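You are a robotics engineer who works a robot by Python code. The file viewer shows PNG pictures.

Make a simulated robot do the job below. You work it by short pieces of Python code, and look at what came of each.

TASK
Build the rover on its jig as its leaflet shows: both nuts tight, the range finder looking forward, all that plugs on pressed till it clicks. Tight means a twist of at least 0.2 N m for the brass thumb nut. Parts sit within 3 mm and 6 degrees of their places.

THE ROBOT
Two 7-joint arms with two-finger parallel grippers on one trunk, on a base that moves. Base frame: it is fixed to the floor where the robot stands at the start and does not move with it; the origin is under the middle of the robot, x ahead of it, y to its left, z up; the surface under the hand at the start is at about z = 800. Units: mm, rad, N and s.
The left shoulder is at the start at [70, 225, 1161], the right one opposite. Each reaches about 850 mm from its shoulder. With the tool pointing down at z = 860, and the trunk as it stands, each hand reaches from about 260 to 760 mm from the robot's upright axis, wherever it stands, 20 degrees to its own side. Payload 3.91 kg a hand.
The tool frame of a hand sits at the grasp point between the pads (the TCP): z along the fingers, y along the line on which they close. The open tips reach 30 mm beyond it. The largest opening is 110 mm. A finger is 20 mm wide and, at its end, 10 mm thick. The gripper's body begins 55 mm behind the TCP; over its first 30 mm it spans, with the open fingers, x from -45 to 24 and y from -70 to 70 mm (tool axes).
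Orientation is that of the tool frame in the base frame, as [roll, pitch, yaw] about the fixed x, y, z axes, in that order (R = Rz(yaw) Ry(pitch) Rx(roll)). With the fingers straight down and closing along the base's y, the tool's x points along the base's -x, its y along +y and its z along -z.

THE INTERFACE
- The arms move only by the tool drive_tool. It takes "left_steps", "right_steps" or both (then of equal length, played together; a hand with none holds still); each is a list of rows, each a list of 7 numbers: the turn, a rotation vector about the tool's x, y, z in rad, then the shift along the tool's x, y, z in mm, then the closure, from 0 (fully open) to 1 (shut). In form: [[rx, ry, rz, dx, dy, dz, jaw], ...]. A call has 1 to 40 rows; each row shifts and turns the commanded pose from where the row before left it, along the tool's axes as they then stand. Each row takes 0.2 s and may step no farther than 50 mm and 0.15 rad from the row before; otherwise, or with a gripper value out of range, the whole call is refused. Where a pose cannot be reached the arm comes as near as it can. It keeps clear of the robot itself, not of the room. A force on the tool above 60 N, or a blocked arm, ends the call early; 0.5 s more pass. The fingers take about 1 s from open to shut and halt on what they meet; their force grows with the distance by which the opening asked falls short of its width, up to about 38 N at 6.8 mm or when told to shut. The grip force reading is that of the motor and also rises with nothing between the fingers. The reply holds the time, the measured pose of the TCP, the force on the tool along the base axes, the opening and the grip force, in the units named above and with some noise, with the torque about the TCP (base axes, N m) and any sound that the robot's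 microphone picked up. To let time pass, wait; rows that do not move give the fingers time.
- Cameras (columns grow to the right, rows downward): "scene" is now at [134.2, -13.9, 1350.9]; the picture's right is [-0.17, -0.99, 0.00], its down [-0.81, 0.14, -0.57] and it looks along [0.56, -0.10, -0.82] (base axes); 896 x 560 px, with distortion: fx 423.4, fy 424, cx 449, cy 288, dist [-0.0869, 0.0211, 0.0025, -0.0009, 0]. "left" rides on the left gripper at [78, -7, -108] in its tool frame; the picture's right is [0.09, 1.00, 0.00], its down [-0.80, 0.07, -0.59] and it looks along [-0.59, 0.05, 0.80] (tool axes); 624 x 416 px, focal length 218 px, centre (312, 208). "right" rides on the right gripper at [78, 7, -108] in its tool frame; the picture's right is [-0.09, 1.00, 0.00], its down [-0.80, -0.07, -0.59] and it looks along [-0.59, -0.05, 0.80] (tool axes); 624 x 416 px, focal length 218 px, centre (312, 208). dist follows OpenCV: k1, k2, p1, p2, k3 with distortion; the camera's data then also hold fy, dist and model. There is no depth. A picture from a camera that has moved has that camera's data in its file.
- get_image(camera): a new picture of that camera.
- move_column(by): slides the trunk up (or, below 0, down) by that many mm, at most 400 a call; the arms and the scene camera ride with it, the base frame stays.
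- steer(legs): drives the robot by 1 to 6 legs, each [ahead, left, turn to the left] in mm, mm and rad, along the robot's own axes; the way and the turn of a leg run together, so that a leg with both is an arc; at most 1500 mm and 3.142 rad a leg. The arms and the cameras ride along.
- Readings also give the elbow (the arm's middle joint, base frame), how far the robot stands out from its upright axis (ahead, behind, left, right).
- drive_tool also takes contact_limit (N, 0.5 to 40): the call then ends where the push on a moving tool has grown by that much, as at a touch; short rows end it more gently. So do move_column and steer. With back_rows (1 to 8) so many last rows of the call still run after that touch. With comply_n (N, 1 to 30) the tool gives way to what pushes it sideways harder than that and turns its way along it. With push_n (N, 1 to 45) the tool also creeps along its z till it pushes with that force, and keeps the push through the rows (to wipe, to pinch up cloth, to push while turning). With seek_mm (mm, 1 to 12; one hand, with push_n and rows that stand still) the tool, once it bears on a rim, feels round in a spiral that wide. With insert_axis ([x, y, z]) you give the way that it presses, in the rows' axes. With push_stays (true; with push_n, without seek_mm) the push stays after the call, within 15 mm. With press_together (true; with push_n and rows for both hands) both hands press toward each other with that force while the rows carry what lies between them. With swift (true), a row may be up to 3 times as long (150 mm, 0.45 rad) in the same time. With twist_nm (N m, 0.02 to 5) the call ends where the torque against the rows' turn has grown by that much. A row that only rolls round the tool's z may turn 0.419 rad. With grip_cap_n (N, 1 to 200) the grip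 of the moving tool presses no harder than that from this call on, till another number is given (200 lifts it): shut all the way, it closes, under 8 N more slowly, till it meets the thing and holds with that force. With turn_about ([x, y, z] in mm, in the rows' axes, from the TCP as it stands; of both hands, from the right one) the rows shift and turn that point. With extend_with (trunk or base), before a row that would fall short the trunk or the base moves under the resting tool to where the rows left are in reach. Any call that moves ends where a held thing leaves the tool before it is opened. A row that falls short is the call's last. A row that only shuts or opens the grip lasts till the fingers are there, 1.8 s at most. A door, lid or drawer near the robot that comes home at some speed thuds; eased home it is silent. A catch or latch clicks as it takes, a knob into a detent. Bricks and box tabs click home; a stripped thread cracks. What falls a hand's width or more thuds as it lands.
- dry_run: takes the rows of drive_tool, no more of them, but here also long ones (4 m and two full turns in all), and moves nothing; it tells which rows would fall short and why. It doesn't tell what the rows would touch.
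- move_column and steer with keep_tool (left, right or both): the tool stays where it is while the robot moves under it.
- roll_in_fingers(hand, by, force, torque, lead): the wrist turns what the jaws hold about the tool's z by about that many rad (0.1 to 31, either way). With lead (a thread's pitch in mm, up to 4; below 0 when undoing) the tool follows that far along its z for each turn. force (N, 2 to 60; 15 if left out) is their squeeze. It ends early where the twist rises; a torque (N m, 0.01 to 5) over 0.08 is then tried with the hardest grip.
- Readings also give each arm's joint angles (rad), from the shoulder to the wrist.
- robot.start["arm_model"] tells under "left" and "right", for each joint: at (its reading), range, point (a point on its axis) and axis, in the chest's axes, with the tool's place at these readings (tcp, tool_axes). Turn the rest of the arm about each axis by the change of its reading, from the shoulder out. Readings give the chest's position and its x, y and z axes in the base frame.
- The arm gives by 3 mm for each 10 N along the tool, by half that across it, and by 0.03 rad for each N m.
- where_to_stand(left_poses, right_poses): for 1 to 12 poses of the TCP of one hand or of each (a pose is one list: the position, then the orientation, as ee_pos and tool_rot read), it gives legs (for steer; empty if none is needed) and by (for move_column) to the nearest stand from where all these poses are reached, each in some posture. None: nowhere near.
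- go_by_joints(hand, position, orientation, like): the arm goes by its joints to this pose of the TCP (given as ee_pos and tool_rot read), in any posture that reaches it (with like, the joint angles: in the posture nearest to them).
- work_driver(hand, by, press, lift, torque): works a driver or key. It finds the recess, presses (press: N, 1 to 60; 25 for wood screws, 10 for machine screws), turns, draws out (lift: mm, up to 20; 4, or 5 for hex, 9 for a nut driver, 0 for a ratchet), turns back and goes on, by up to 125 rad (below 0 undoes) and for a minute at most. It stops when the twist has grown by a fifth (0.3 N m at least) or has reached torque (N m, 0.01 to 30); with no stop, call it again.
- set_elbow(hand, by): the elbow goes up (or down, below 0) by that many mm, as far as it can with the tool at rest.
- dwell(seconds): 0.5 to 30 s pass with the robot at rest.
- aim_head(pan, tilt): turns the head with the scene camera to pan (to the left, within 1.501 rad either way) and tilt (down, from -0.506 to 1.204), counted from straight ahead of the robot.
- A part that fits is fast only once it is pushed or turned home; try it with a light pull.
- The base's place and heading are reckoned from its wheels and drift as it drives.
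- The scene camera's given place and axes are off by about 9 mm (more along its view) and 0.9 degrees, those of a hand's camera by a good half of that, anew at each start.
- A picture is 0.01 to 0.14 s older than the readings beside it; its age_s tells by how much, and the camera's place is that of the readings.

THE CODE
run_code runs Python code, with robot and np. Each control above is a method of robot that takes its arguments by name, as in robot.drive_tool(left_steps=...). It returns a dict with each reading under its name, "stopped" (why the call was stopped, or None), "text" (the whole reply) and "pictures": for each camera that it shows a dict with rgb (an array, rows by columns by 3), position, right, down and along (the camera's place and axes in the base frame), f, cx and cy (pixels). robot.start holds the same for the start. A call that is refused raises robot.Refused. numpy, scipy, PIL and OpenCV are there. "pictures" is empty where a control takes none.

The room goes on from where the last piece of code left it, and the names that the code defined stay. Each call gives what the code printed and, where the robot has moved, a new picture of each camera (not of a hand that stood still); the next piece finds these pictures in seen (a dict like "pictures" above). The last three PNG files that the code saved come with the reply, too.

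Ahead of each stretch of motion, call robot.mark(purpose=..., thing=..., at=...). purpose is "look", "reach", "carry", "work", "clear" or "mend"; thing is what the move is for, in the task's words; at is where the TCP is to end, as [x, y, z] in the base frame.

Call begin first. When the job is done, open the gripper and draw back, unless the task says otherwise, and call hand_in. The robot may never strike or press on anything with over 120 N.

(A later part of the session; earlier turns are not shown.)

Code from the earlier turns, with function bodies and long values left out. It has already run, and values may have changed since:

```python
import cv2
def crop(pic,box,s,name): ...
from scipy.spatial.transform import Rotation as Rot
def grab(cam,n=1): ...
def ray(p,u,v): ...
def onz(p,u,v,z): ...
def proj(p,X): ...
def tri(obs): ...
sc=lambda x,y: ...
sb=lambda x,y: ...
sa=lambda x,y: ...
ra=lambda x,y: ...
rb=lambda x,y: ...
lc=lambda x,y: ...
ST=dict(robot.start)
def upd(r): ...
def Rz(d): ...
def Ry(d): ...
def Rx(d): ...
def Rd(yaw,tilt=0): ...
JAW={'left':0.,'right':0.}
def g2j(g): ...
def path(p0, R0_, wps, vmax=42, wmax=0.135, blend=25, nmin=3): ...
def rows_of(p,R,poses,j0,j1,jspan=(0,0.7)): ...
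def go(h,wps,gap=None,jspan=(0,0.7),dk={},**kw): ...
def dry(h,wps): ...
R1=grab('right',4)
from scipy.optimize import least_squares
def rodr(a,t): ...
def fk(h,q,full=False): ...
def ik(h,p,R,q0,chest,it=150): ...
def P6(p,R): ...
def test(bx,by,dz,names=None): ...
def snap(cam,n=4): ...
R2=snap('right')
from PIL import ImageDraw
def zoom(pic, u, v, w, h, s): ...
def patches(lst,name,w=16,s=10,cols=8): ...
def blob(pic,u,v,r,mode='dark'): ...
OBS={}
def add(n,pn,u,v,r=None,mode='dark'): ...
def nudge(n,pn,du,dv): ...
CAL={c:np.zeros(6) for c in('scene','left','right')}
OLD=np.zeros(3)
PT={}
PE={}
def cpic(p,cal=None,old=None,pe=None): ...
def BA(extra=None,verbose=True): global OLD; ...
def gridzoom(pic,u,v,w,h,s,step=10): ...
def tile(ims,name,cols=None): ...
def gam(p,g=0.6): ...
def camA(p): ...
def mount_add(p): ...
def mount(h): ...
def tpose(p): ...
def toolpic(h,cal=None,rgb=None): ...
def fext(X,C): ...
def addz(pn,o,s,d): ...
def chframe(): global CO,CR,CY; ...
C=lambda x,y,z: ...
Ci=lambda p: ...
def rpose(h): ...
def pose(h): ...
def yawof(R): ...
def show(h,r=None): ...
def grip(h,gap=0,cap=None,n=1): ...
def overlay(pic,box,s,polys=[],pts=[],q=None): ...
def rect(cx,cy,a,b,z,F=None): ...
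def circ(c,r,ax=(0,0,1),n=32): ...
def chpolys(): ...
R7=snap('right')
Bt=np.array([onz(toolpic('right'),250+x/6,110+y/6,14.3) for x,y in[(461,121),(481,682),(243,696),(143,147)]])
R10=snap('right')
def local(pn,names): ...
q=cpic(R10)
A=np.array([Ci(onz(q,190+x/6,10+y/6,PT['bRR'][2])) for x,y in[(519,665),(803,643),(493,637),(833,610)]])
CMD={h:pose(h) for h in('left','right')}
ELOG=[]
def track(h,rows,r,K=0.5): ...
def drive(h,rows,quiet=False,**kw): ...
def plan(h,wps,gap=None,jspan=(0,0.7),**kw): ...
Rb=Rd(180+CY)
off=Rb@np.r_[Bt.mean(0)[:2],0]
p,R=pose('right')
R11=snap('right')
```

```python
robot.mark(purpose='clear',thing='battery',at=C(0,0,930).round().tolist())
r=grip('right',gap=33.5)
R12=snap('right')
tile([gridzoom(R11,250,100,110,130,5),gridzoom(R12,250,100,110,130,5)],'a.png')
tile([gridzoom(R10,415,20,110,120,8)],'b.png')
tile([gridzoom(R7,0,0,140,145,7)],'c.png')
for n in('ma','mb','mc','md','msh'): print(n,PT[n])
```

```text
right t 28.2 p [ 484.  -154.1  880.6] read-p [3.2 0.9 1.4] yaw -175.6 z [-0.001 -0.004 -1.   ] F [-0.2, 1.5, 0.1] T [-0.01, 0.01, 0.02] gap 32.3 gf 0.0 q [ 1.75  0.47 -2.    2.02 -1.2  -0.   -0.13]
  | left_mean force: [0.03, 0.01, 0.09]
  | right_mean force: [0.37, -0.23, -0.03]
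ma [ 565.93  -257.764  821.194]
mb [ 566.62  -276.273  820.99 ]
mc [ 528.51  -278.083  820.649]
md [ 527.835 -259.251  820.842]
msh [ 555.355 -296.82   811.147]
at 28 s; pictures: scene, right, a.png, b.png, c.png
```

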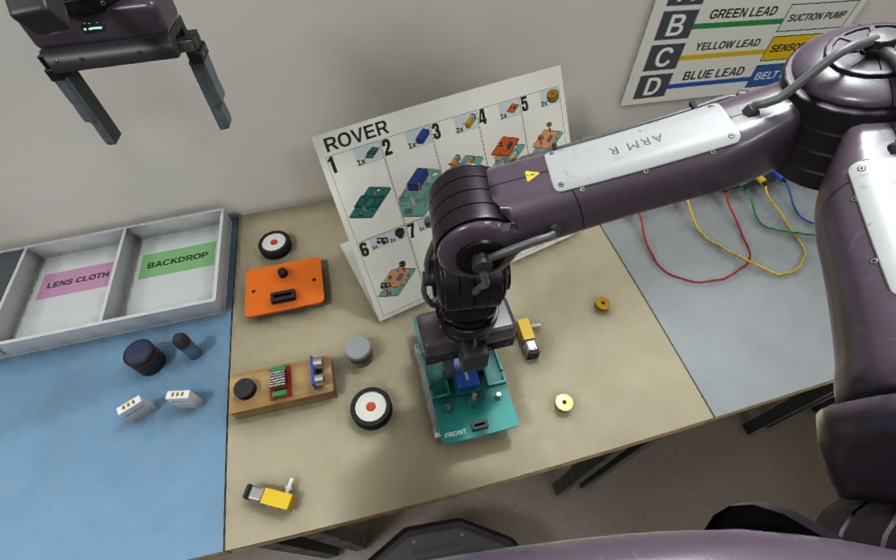

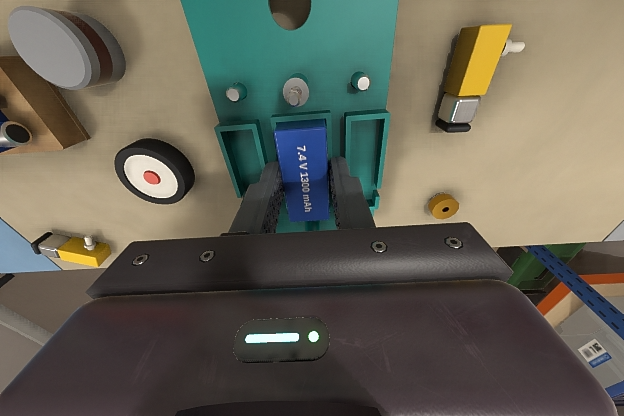

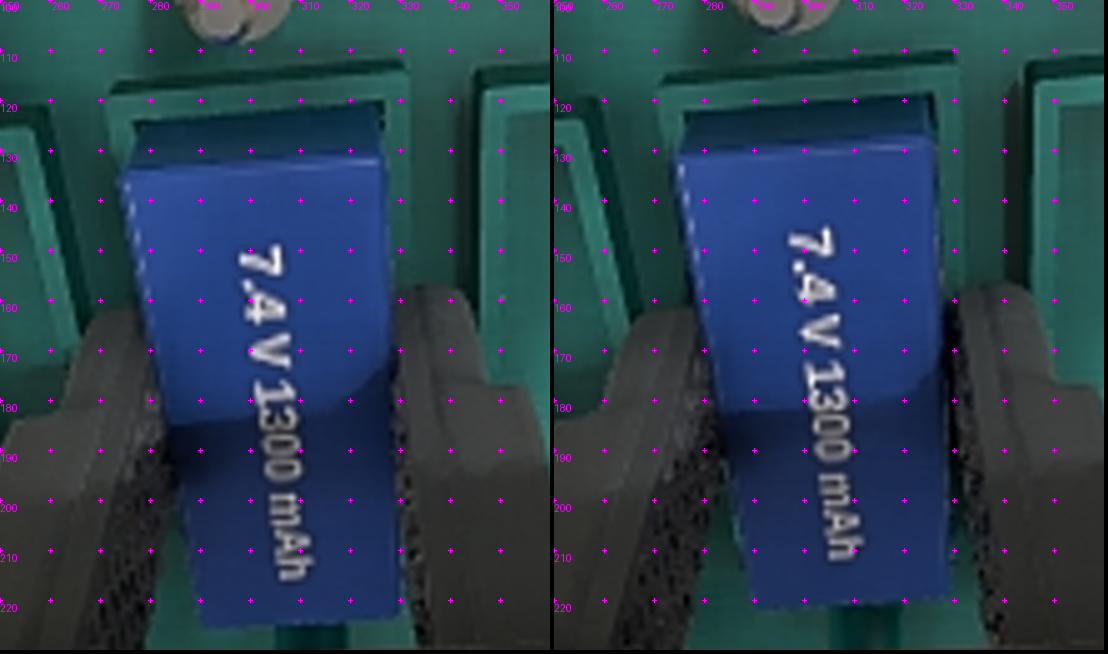

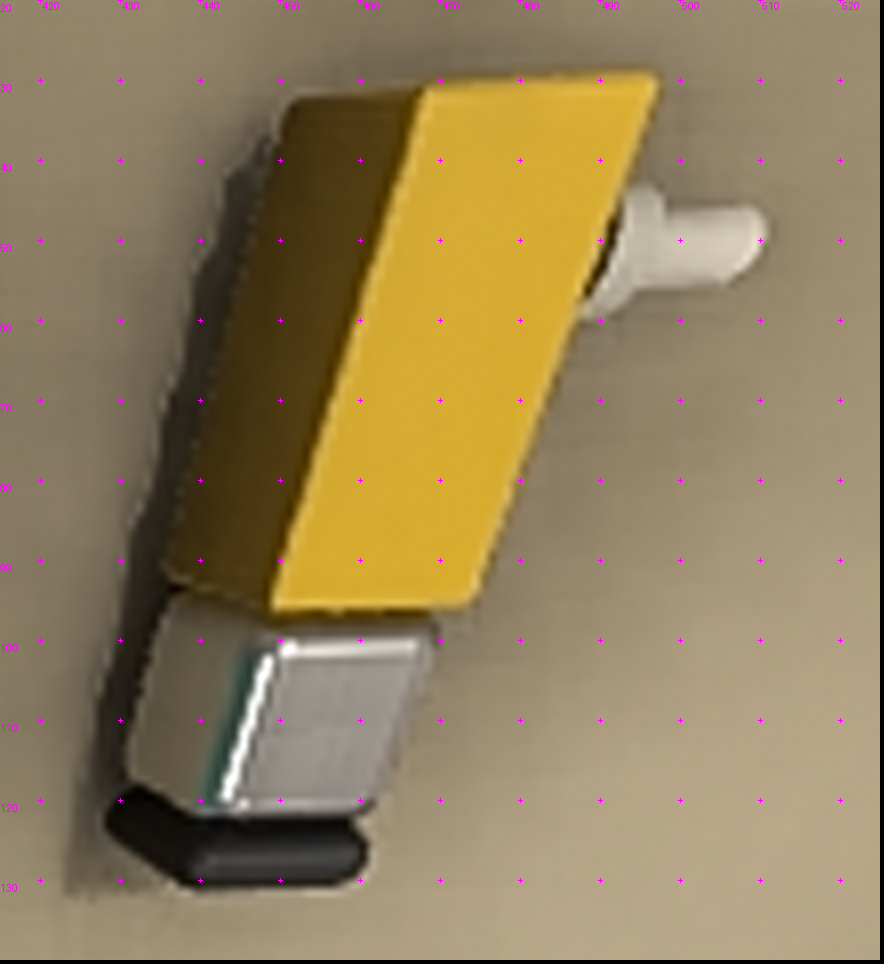

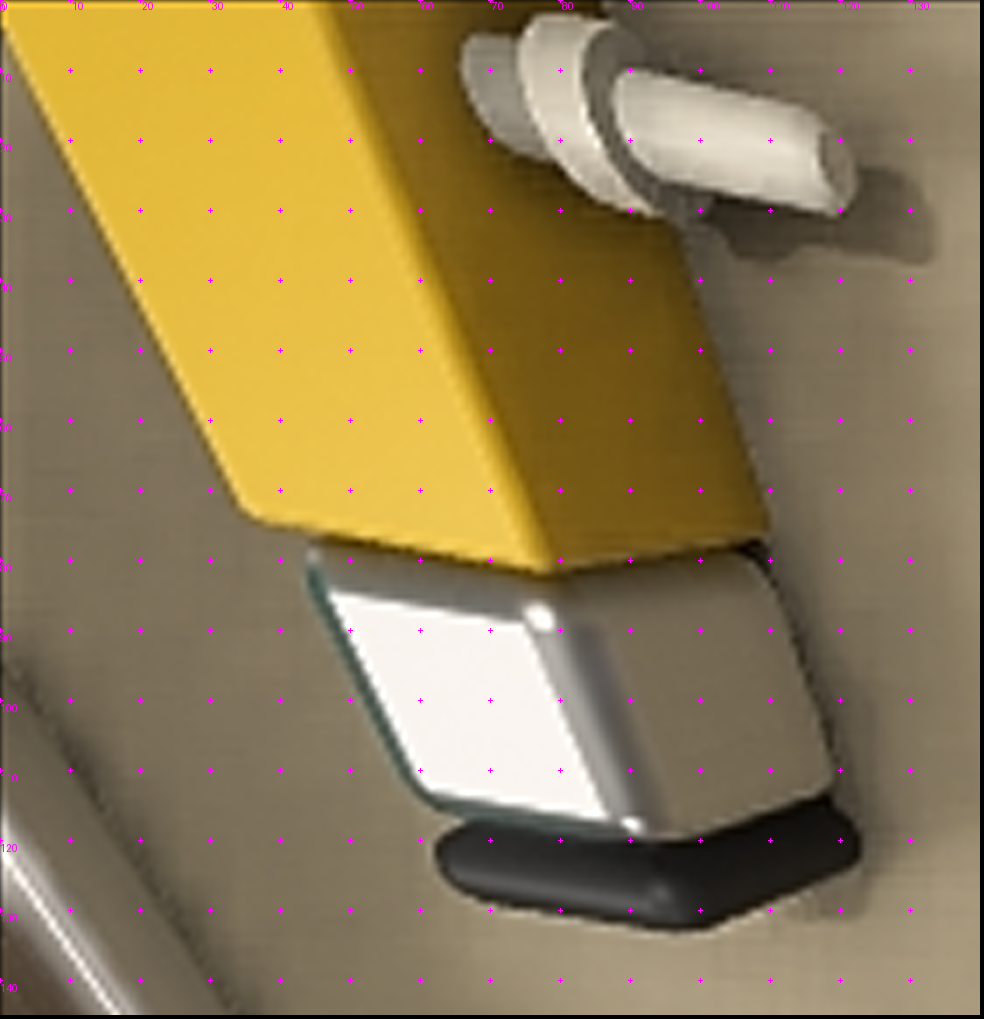

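```python
mot=np.array([534.3,-268.4,837.3]);Rm=Rd(92.5)
p,R=CMD['right']
ps=path(p,R,[(p+[0,0,55],R),(mot+[0,0,98],Rd(105)),(mot+[0,0,28],Rm)],blend=22)
rows=rows_of(p,R,ps,JAW['right'],g2j(82),(0.2,0.7))
robot.mark(purpose='reach',thing='motor',at=mot.round().tolist())
r=drive('right',rows)
R13=snap('right');S13=snap('scene')
overlay(R13,(190,90,230,150),6,chpolys(),[PT[n] for n in('ma','mb','mc','md','msh','studF','studR','pinFR','pinRR')]).save('a.png')
tile([gridzoom(S13,400,290,190,165,6)],'b.png')
```

```text
right t 32.3 p [ 534.9 -267.6  867.5] read-p [-0.2  0.7 -1.5] yaw 92.6 z [ 0.002  0.005 -1.   ] F [-0.1, -0.4, -0.3] T [0.02, -0.03, -0.01] gap 80.3 gf 0.0 q [ 1.76  0.78 -2.08  1.93 -1.17 -0.01  1.07]
at 32 s; pictures: scene, right, a.png, b.png
```

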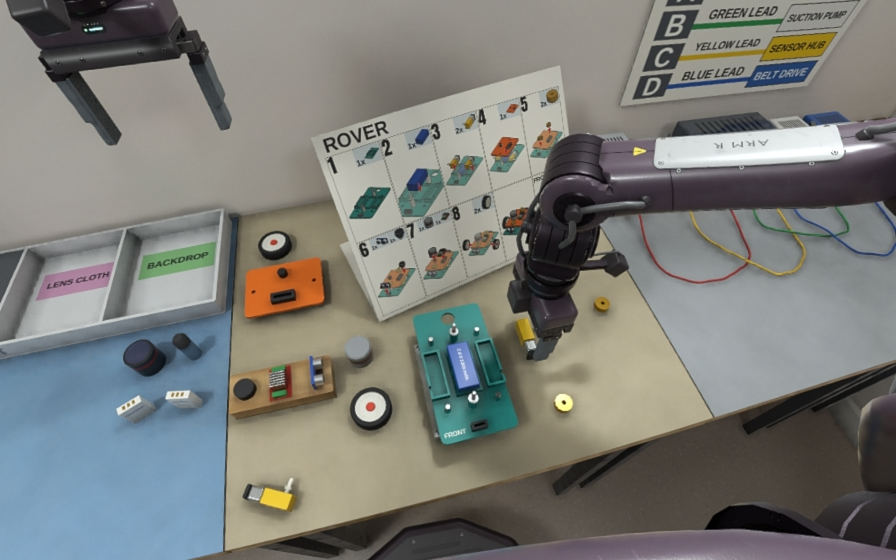

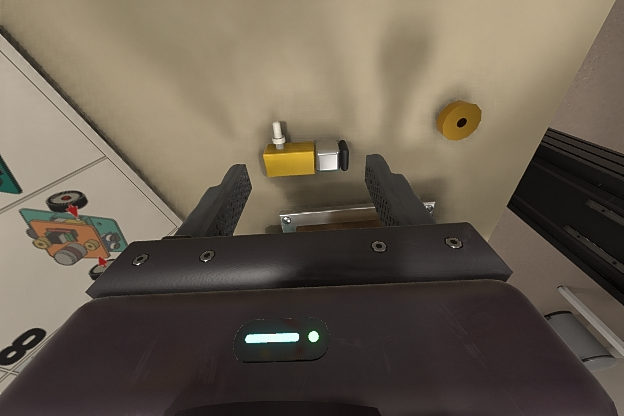

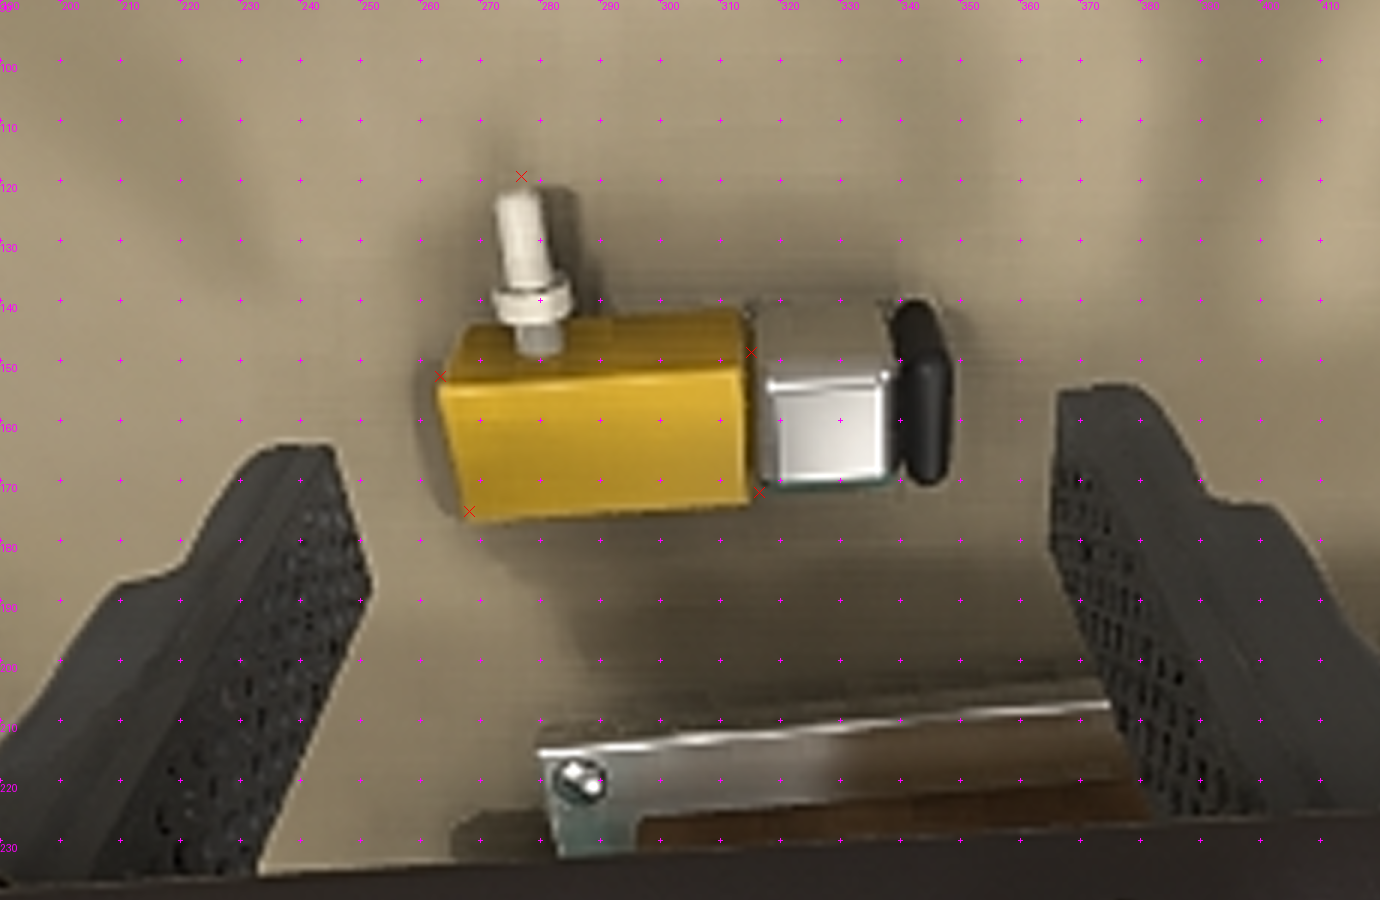

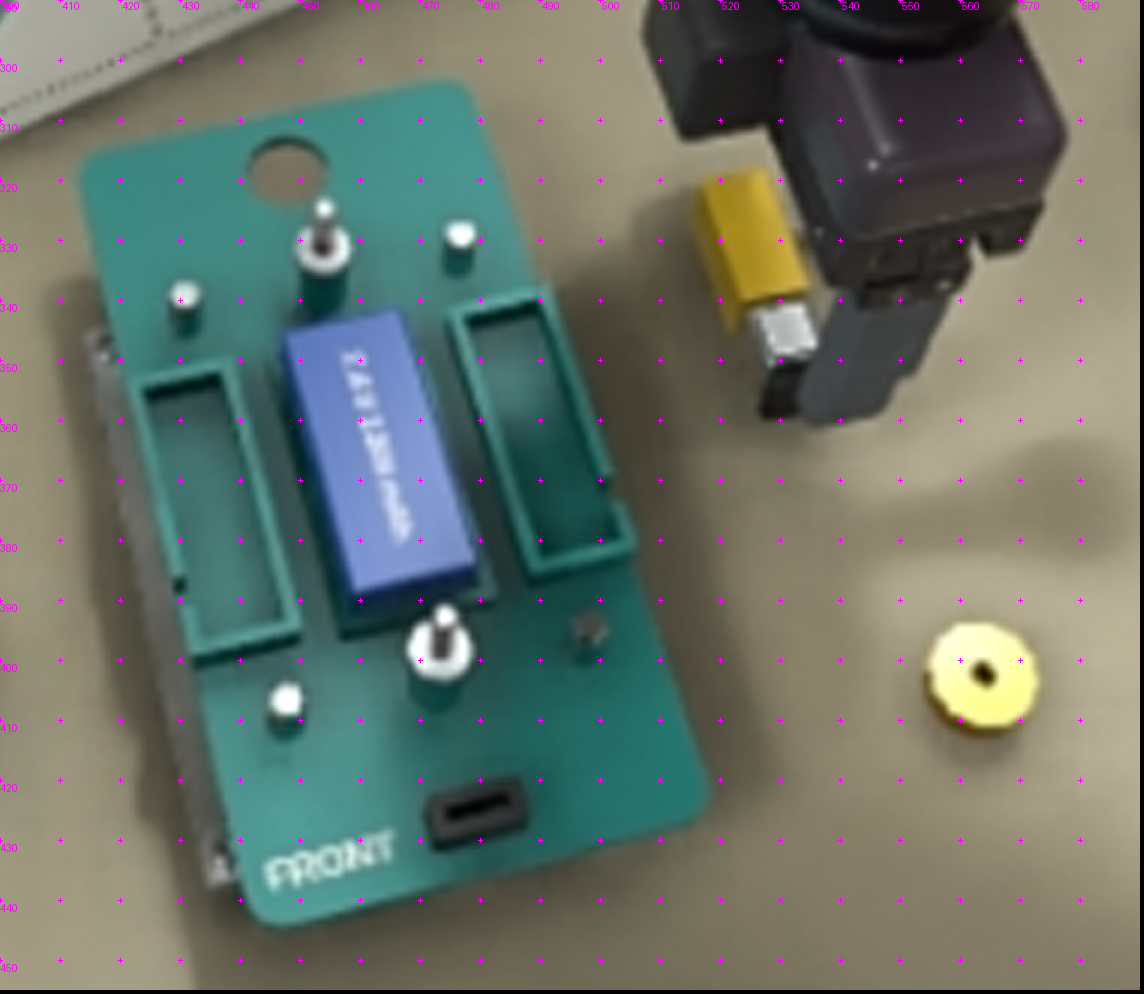

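```python
addz('R13',(190,90),6,dict(mb=(437,385),ma=(467,523),mc=(746,363),md=(751,502),msh=(516,192)))
add('nutA','R13',461.5,122.5,9)
addz('R10',(415,20),8,dict(ma=(421,85),mb=(660,71),mc=(474,606),md=(267,613)))
addz('R7',(0,0),7,dict(mc=(552,577),md=(245,520),msh=(836,172)))
import inspect
def BA(extra=None,verbose=False,ps=0.6,rs=0.0015):
    global OLD
    from scipy.sparse import lil_matrix
    names=sorted({k[0] for k in OBS if sum(j[0]==k[0] for j in OBS)>1});pns=sorted({k[1] for k in OBS if k[0] in names})
    X0=[PT[n] if n in PT else tri([(cpic(globals()[k[1]]),*v) for k,v in OBS.items() if k[0]==n])[0] for n in names]
    cams=['scene','left','right']
    x0=np.r_[np.concatenate([CAL[c] for c in cams]),OLD,np.concatenate([PE.get(pn,np.zeros(6)) for pn in pns]),np.ravel(X0)]
    by={pn:([names.index(k[0]) for k in OBS if k[1]==pn and k[0] in names],np.array([v for k,v in OBS.items() if k[1]==pn and k[0] in names])) for pn in pns}
    sg=np.r_[[7]*3,[.012]*3,[4]*3,[.008]*3,[4]*3,[.008]*3,3,3,.4,([ps]*3+[rs]*3)*len(pns)];n0=len(sg)
    def f(x,det=False):
        X=x[n0:].reshape(-1,3);res=[x[:n0]/sg];D={}
        for j,pn in enumerate(pns):
            p=globals()[pn];i=cams.index(p['cam']);q=cpic(p,x[6*i:6*i+6],x[18:21],x[21+6*j:27+6*j])
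            e=proj(q,X[by[pn][0]])-by[pn][1];res.append(e.ravel()/0.35);D[pn]=e
        if extra: res.append(extra(dict(zip(names,X)),{c:x[6*i:6*i+6] for i,c in enumerate(cams)}))
        return D if det else np.concatenate(res)
    s=least_squares(f,x0,loss='soft_l1',f_scale=2,x_scale=np.r_[sg,np.ones(3*len(names))],max_nfev=8);x=s.x
    sd=np.sqrt(np.diag(np.linalg.inv(s.jac.T@s.jac)))
    for i,c in enumerate(cams): CAL[c]=x[6*i:6*i+6];print(c,CAL[c][:3],np.degrees(CAL[c][3:]),'sd',sd[6*i:6*i+3].round(1),np.degrees(sd[6*i+3:6*i+6]).round(2))
    OLD=x[18:21]
    for j,pn in enumerate(pns): PE[pn]=x[21+6*j:27+6*j]
    for i,n in enumerate(names):
        PT[n]=x[n0+3*i:n0+3*i+3]
        if verbose is True or (verbose and n in verbose): print(n,PT[n].round(1),sd[n0+3*i:n0+3*i+3].round(1))
    D=f(x,True);print('rms',np.sqrt(np.mean(np.concatenate(list(D.values()))**2)))
    for pn,e in D.items():
        for i,ee in zip(by[pn][0],e):
            if np.abs(ee).max()>0.8: print(' big',names[i],pn,ee)
BA(fext,['ma','mb','mc','md','msh','bRR','rRI','hole','studR']);chframe()
for pn in PE:
    p=globals()[pn];print(pn,(camA(p)@PE[pn][:3]).round(1),(PE[pn][3:]*1000).round(1),end=' | ')
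print()
q=cpic(R13,pe=PE['R13']);capend=onz(q,190+953/6,90+400/6,818);print(capend)
e=(PT['ma']+PT['mb'])/2;d=e-(PT['mc']+PT['md'])/2;d[2]=0;d/=np.linalg.norm(d);L=(e-capend)@d;my=np.degrees(np.arctan2(d[1],d[0]));print(L,my)
mot=e-d*L/2;mot[2]=837.3;print(mot)
r=go('right',[(mot,Rd(90+my))],gap=76,vmax=14)
r=grip('right',n=2)
R14=snap('right')
tile([gridzoom(R14,230,100,160,120,8)],'a.png')
```

```text
scene [ 5.167 -4.762 -1.02 ] [ 0.162 -0.027 -0.103] sd [1.3 1.5 0.7] [0.15 0.11 0.09]
left [-1.136 -7.516  6.293] [ 0.498 -0.255 -0.051] sd [0.6 0.6 0.6] [0.18 0.16 0.1 ]
right [3.435 5.381 6.472] [-0.034  0.204 -0.422] sd [0.2 0.3 0.4] [0.09 0.07 0.08]
bRR [ 524.4 -169.7  849.9] [0.4 0.4 0.7]
hole [ 573.9 -147.5  842.9] [0.5 0.5 0.7]
ma [ 565.8 -257.4  820.9] [0.4 0.3 0.7]
mb [ 566.7 -276.2  820.4] [0.3 0.3 0.7]
mc [ 528.7 -277.9  820.8] [0.3 0.3 0.6]
md [ 528.1 -259.1  820.9] [0.3 0.3 0.6]
msh [ 555.2 -296.6  811. ] [0.3 0.4 0.7]
rRI [ 522.7 -178.   853.4] [0.4 0.4 0.7]
studR [ 537.5 -150.1  883.6] [0.4 0.4 0.6]
rms 0.2138184593352944
 big bat0 R2 [-0.86   0.251]
CO [ 485.761 -153.933    0.   ] CY 4.274094195777736
L0 [ 0.  -0.3 -0. ] [-0.  -0.1 -0.1] | L2 [-0.1 -0.1  0.1] [ 0.3 -0.3 -0.4] | R0 [0.9 0.4 0.2] [-1.1 -1.   1. ] | R1 [-0.9 -0.   0.1] [ 0.4  2.3 -1.6] | R2 [-0.8 -0.2  0.5] [ 1.3  0.1 -0.6] | R3 [-0.3  0.3  0.9] [-0.3 -0.9  0.1] | S0 [-0.  -0.1  0.2] [-0.1  0.3 -0.4] | S3 [-0.1 -0.1 -0.2] [-0.2  0.2  0.2] | R4 [-0.1  0.8 -0.2] [ 0.4 -0.7 -0.5] | R10 [ 0.3  0.2 -0.2] [ 0.2  0.  -0.8] | R5 [ 0.6  0.3 -0.6] [ 0.7  0.7 -0.2] | R6 [ 0.1 -0.4 -0.3] [0.1 0.4 0.7] | R7 [ 0.5 -0.3  0.1] [-0.  -0.5  1.1] | R9 [ 0.5  0.7 -0.3] [ 0.6 -0.6  0.1] | R13 [-0.6 -1.1 -0.1] [ 0.9  0.7 -0.2] | 
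[ 502.574 -271.244  818.   ]
63.83108055575804 2.6211884445118354
[ 534.386 -268.241  837.3  ]
right t 33.6 p [ 534.1 -268.5  838.2] read-p [ 0.8  2.1 -0.5] yaw 92.8 z [-0.001  0.006 -1.   ] F [-0.6, -0.3, 0.3] T [0.03, -0.04, -0.03] gap 77.3 gf 0.1 q [ 1.71  0.75 -2.13  1.89 -1.1  -0.04  1.05]
right t 34.8 p [ 534.8 -267.7  836.6] read-p [-0.2  1.1  1.2] yaw 92.8 z [ 0.003 -0.002 -1.   ] F [0.1, -0.6, 2.7] T [-0.02, -0.03, 0.01] gap 62.9 gf 38.4 q [ 1.71  0.75 -2.13  1.89 -1.1  -0.05  1.05]
  | left_mean force: [0.18, 0.06, 0.09]
  | right_mean force: [-0.21, 0.17, 1.25]
at 35 s; pictures: scene, right, a.png
```

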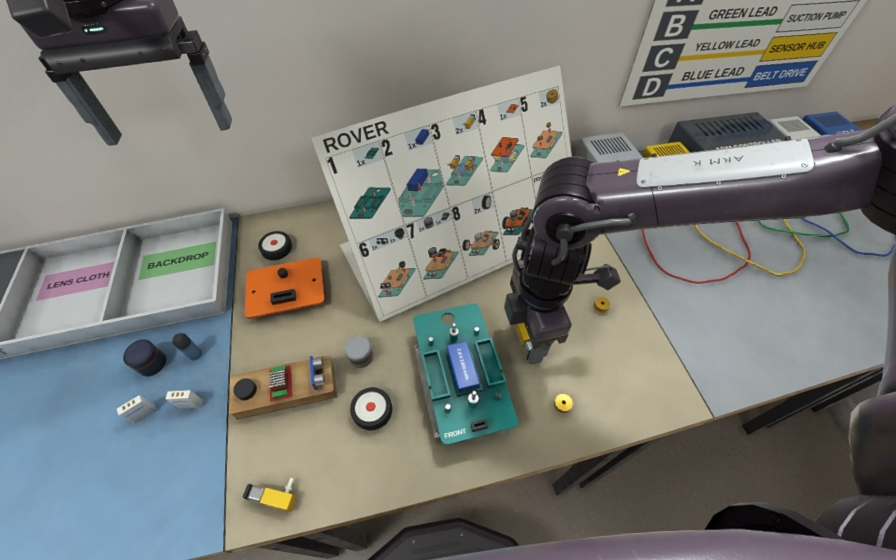

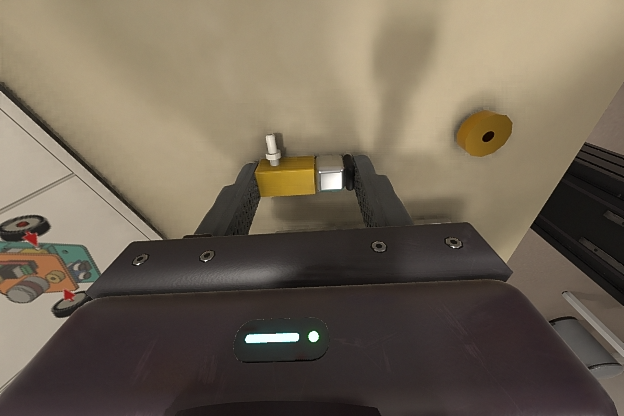

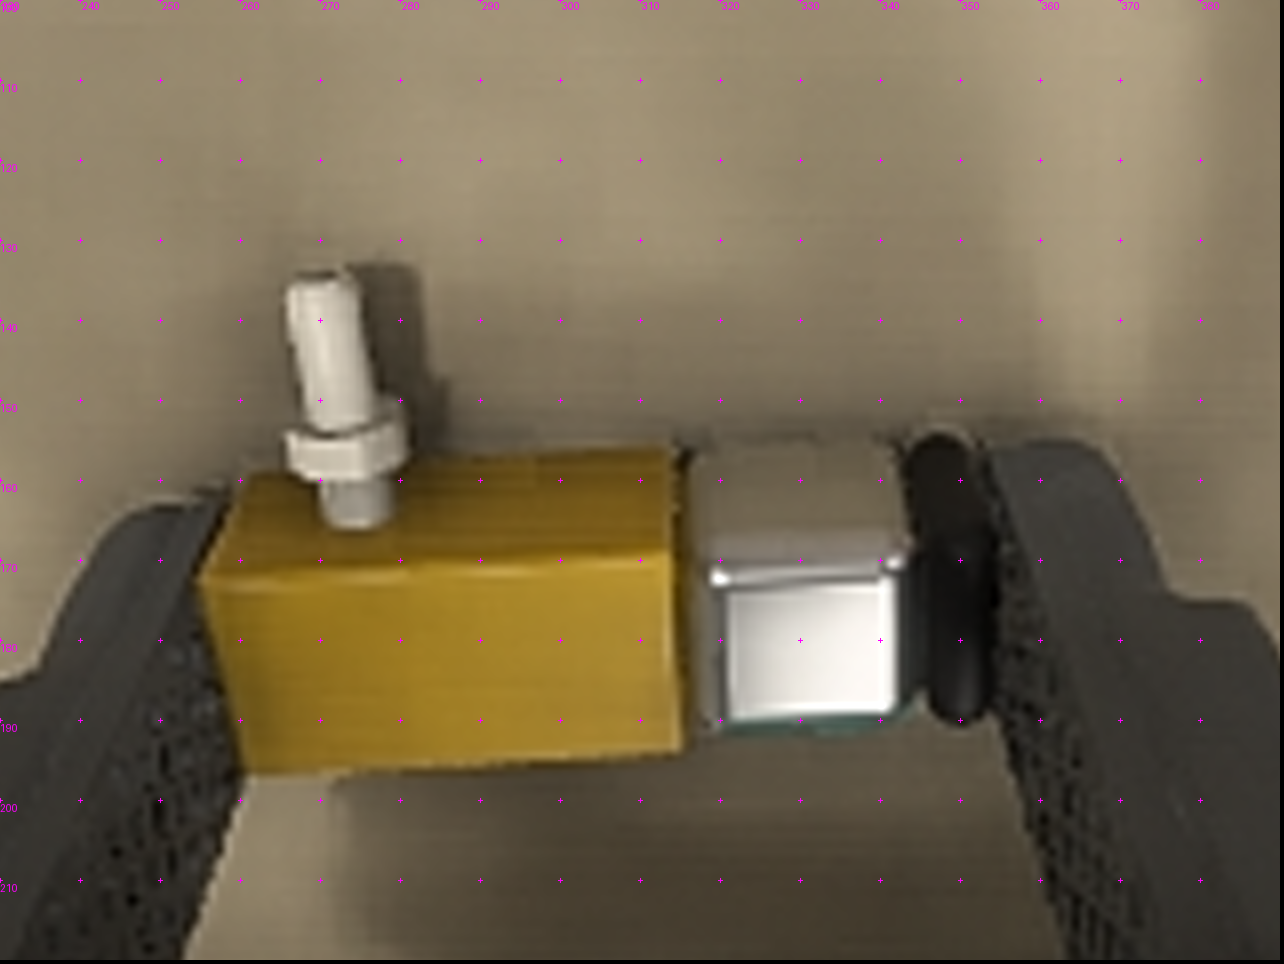

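```python
def mpose(h):
    a,A=pose(h);b,B=rpose(h);return (a+b)/2,Rot.from_matrix([A,B]).mean().as_matrix()
def track(h,rows,r,K=0.5):
    p,R=CMD[h]
    for w in rows: p=p+R@np.array(w[3:6]);R=R@Rot.from_rotvec(w[:3]).as_matrix()
    pm,Rm=mpose(h);e=pm-p;er=Rot.from_matrix(Rm@R.T).as_rotvec()
    if K<1: K=0.33
    if r.get('stopped') or np.linalg.norm(e)>3: K=1
    ELOG.append((h,e.round(1),er.round(4)))
    CMD[h]=(p+K*e,Rot.from_rotvec(K*er).as_matrix()@R)
zt=CMD['right'][0][2]-820.8
Mt=np.array([onz(toolpic('right'),230+x/8,100+y/8,zt) for x,y in[(198,574),(677,546),(685,751),(245,779)]]);print(zt,Mt)
p,R=CMD['right'];Rp=Rd(270+CY)
robot.mark(purpose='carry',thing='motor',at=C(0,40,883).round().tolist())
r=go('right',[(p+[0,0,75],Rd(105)),(C(20,-45,935),Rd(185)),(C(0,40,930),Rp),(C(0,40,900),Rp)],blend=22,vmax=30,wmax=0.145)
R15=snap('right');print(ELOG[-1])
overlay(R15,(200,100,220,140),6,chpolys(),[PT[n] for n in('studF','studR','pinFL','pinRL')]).save('a.png')
```

```text
16.38121285965167 [[ 10.274 -31.164  16.381]
 [  9.733   6.225  16.381]
 [ -9.028   5.541  16.381]
 [ -8.923 -31.706  16.381]]
right t 41.2 p [ 484.4 -115.1  899.1] read-p [-0.4  1.  -0.5] yaw -85.7 z [ 0.003  0.001 -1.   ] F [-0.3, -0.5, 0.5] T [0.0, -0.01, 0.0] gap 62.9 gf 38.4 q [ 2.    0.24 -2.17  2.02 -0.96  0.16 -1.51]
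('right', array([ 1.4, -0.5, -1.1]), array([ 0.002, -0.004,  0.001]))
at 41 s; pictures: scene, right, a.png
```

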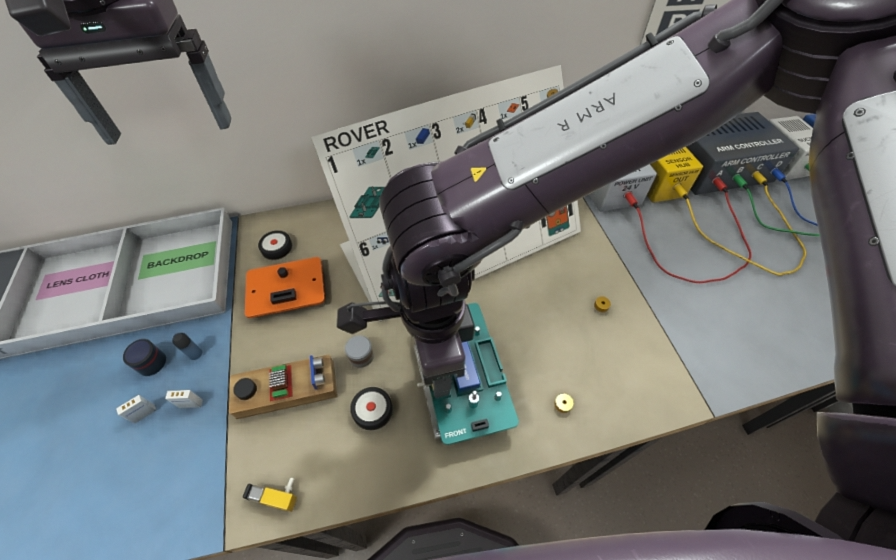

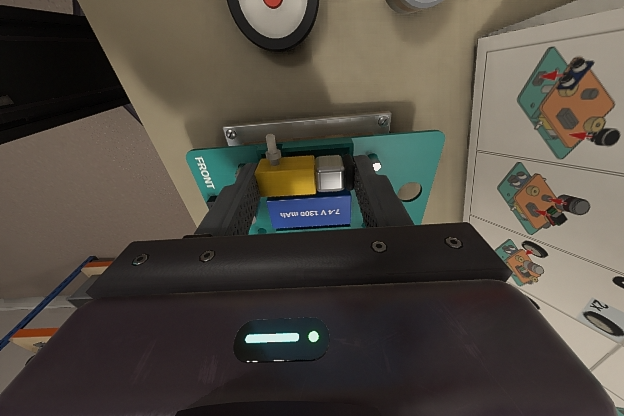

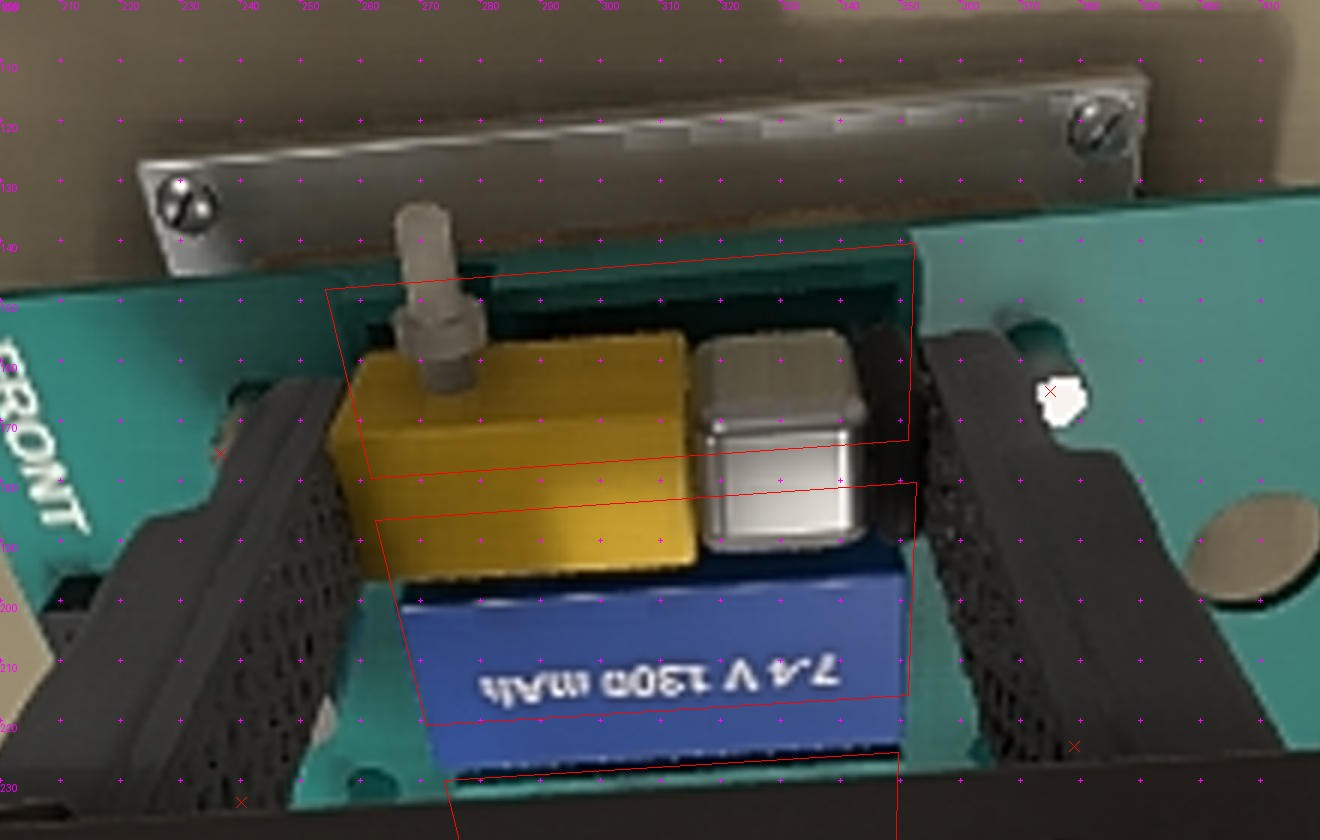

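```python
from scipy.ndimage import map_coordinates,gaussian_filter
def samp(polys,step=1.0):
    X=[];D=[];I=[]
    for k,P in enumerate(polys):
        P=np.array(P,float)
        for a,b in zip(P[:-1],P[1:]):
            L=np.linalg.norm(b-a);n=max(1,int(L/step))
            for t in (np.arange(n)+0.5)/n: X.append(a+(b-a)*t);D.append((b-a)/L);I.append(k)
    return np.array(X),np.array(D),np.array(I)
def edgefind(pic,uv,nr,S):
    if '_g' not in pic: pic['_g']=np.stack([gaussian_filter(np.sqrt(pic['rgb'][...,c]/255.)*255,0.5) for c in range(3)])
    t=np.arange(-S-0.5,S+0.51,0.125);U=uv[:,None,:]+t[None,:,None]*nr[:,None,:]
    pr=np.stack([map_coordinates(pic['_g'][c],[U[...,1]-0.5,U[...,0]-0.5],order=3,mode='nearest') for c in range(3)],-1)
    g=np.linalg.norm(pr[:,8:]-pr[:,:-8],axis=-1);tt=t[4:-4]
    i=np.argmax(g*np.exp(-0.5*(tt/S/1.2)**2),1);gm=g[np.arange(len(i)),i]
    H,W=pic['rgb'].shape[:2]
    ok=(i>0)&(i<len(tt)-1)&(gm>7)&(uv[:,0]>2)&(uv[:,0]<W-2)&(uv[:,1]>2)&(uv[:,1]<H-2)
    return uv+tt[i][:,None]*nr,ok
def handmask(h,gap,extra=[]):
    tp=toolpic(h);m=np.zeros((416,624),np.uint8)
    for s in(-1,1):
        P=[[x,s*(gap/2+y),z] for x in(-11.5,11.5) for y,z in((-1.5,31.5),(12,31.5),(17,10),(-1.5,-55),(20,-55))]
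        cv2.fillConvexPoly(m,cv2.convexHull(proj(tp,P).astype(np.int32)),1)
    cv2.fillPoly(m,[np.array([(130,237),(470,217),(518,272),(624,390),(624,416),(0,416),(0,385),(84,288)] if h=='right' else [(135,252),(495,275),(624,416),(40,416),(95,300)],np.int32)],1)
    for P in extra: cv2.fillConvexPoly(m,cv2.convexHull(proj(tp,P).astype(np.int32)),1)
    return m
def box(c,h): return [np.array(c)+np.array(h)*[i,j,k] for i in(-1,1) for j in(-1,1) for k in(-1,1)]
def efit(pic,q,polys,c0,sig,mask=None,Ss=(3,2,1.5,1.2),step=1.0,x0=None):
    # rigid shift (mm) + turn (rad) about c0 of the model that best fits the edges
    X,D,I=samp(polys,step);x=np.zeros(6) if x0 is None else np.array(x0,float);sig=np.array(sig,float);c0=np.array(c0,float)
    Tf=lambda x,X:(X-c0)@Rot.from_rotvec(x[3:]).as_matrix().T+c0+x[:3]
    for S in Ss:
        uv=proj(q,Tf(x,X));tg=proj(q,Tf(x,X+D*0.1))-uv;tg/=np.linalg.norm(tg,axis=1)[:,None];nr=np.c_[-tg[:,1],tg[:,0]]
        e,ok=edgefind(pic,uv,nr,S)
        if mask is not None: ok&=mask[np.clip(uv[:,1].astype(int),0,mask.shape[0]-1),np.clip(uv[:,0].astype(int),0,mask.shape[1]-1)]==0
        def f(x):
            r=((proj(q,Tf(x,X[ok]))-e[ok])*nr[ok]).sum(1);return np.r_[np.sign(r)*np.sqrt(np.log1p((r/0.5)**2))*0.5,x/sig]
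        s=least_squares(f,x,x_scale=sig);x=s.x
    res=((proj(q,Tf(x,X[ok]))-e[ok])*nr[ok]).sum(1)
    return x,[Tf(x,np.array(P,float)) for P in polys],dict(n=int(ok.sum()),med=float(np.median(np.abs(res)).round(2)),e=e[ok],X=X[ok],I=I[ok],res=res)
def chmodel(pock=(0,1,2),pins=True):
    P=[[C(-86,53,843.3),C(-37,53,843.3)],[C(37,53,843.3),C(95,53,843.3)],[C(-86,-53,843.3),C(-37,-53,843.3)],[C(37,-53,843.3),C(95,-53,843.3)],[C(XF,-44,843.3),C(XF,44,843.3)],[C(XR,-44,843.3),C(XR,44,843.3)],circ(C(88.2,0,843.3),RH)]
    if pins: P+=[circ(C(x,y,857),3.5,n=16) for x in(-52,52) for y in(-35,35)]
    if 0 in pock: P+=[rect(0,0,37.3,18.4,850)]
    if 1 in pock: P+=[rect(0,40,35.4,13,853.3),rect(0,40,32.4,10,853.3)]
    if 2 in pock: P+=[rect(0,-40,35.4,13,853.3),rect(0,-40,32.4,10,853.3)]
    return P
q=cpic(R1,pe=PE['R1']);print([Ci(onz(q,410+x/7,80+y/7,843.3)).round(1) for x,y in[(860,102),(1180,178),(250,1005),(1180,352)]])
q=cpic(R2,pe=PE['R2']);print([Ci(onz(q,420+x/7,y/7,843.3)).round(1) for x,y in[(560,1214),(770,1256)]])
q=cpic(R10,pe=PE['R10']);print([Ci(onz(q,190+x/6,10+y/6,843.3)).round(1) for x,y in[(482,0),(720,0),(603,151)]])
tile([gridzoom(gam(R15),180,110,280,130,5)],'a.png')
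```

```text
[array([-95.5, -26.3, 843.3]), array([-96. ,  28.9, 843.3]), array([ 81. , -17.2, 843.3]), array([-74.3,  52.5, 843.3])]
[array([106.3, -22.8, 843.3]), array([106.4,  30.3, 843.3])]
[array([ 88.6,  10.4, 843.3]), array([ 87. , -10.5, 843.3]), array([ 77.4,   1.1, 843.3])]
at 41 s; pictures: a.png
```

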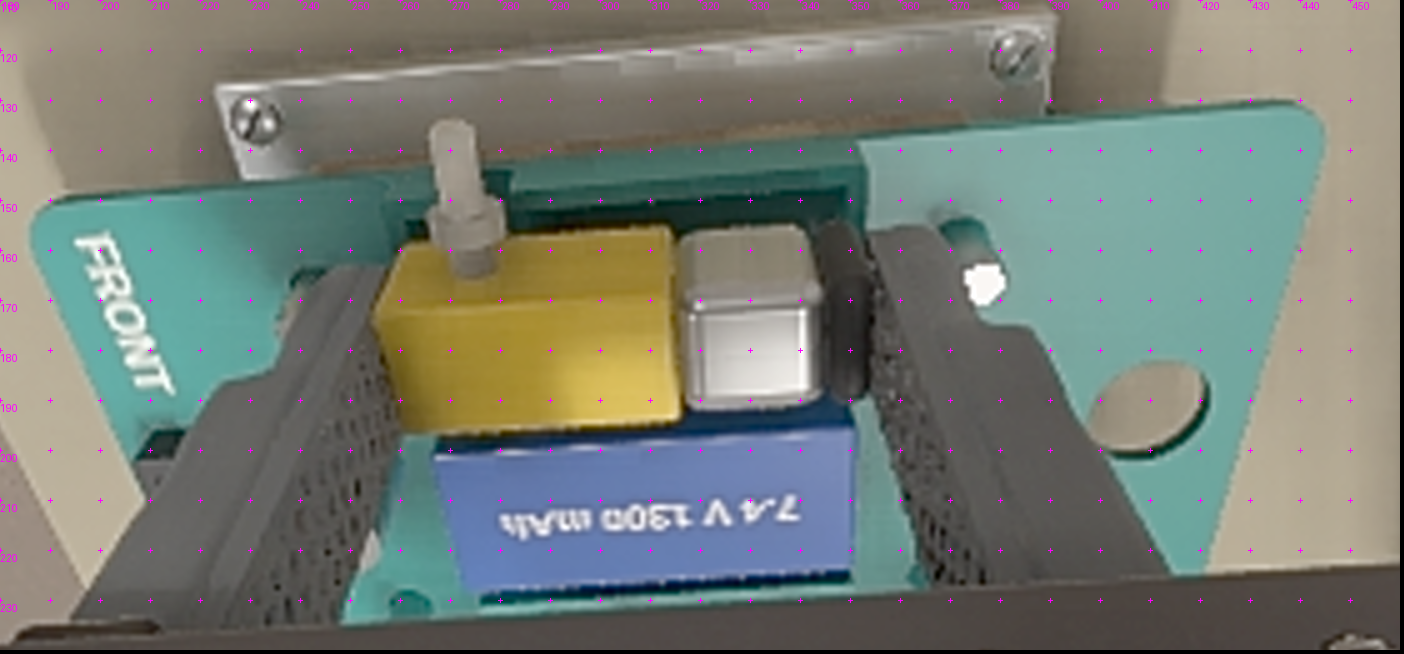

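```python
XF,XR,RH=-96,106,10.5
def locate(pic,polys,extra=[],gap=None,view=None,s=5,name='a.png',Ss=(3,2,1.5,1.2)):
    h=pic['cam'];o,R=tpose(pic);q=cpic(pic)
    x,PP,inf=efit(pic,q,polys,o,[1.2,1.2,0.8,.003,.003,.004],handmask(h,gap or ST[h+'_finger_gap'],extra),Ss=Ss)
    Q=Rot.from_rotvec(x[3:]).as_matrix();p=o-Q.T@x[:3];R=Q.T@R
    print('locate: corr',(-x[:3]).round(2),(-x[3:]*1000).round(1),'n',inf['n'],'med',inf['med'],'tcp in chassis',Ci(p).round(2),'yaw rel %.2f'%(yawof(R)-CY),'z',R[:,2],'CMD',Ci(CMD[h][0]).round(2))
    if view is not None:
        z=overlay(gam(pic),view,s,PP);d=ImageDraw.Draw(z)
        for e in (inf['e']-view[:2])*s: d.point(tuple(e),fill=(255,255,0))
        z.save(name)
    return p,R
motbox=[box([0.5,0,27.4],[10.5,33,12]),box([19,-21,27.4],[11,6,6])]
p,R=locate(R15,chmodel(pock=(1,))+[rect(0,0,34,15,864.8)],motbox,view=(180,110,280,130))
for pn in('R10','R11','R12'): locate(globals()[pn],chmodel(),[box([-0.7,0,25],[35,16,12])],gap=29,view=(180,0,230,230),name='b.png')
print([Ci(p+R@m).round(1) for m in Mt])
```

```text
locate: corr [-0.84  1.64  1.2 ] [-1.7  2.7 -1.1] n 478 med 0.17 tcp in chassis [  0.84  40.54 900.32] yaw rel -90.04 z [ 0.001 -0.001 -1.   ] CMD [  0.46  39.78 899.62]
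locate: corr [0.36 0.05 0.1 ] [ 0.5 -0.  -0.2] n 625 med 0.08 tcp in chassis [  1.36  -1.43 892.25] yaw rel -179.81 z [ 0.001 -0.002 -1.   ] CMD [  0.46  39.78 899.62]
locate: corr [ 0.94 -0.72  1.08] [ 0.6 -1.   0.7] n 621 med 0.08 tcp in chassis [  0.79   0.04 882.38] yaw rel -179.89 z [ 0.001 -0.002 -1.   ] CMD [  0.46  39.78 899.62]
locate: corr [ 1.62 -0.01  1.93] [ 0.1 -0.5 -0.1] n 634 med 0.08 tcp in chassis [ -0.11  -0.15 882.57] yaw rel -179.84 z [-0.    -0.004 -1.   ] CMD [  0.46  39.78 899.62]
[array([-30.3,  50.8, 883.9]), array([  7.1,  50.3, 883.9]), array([  6.4,  31.5, 884. ]), array([-30.9,  31.6, 883.9])]
at 41 s; pictures: a.png, b.png
```

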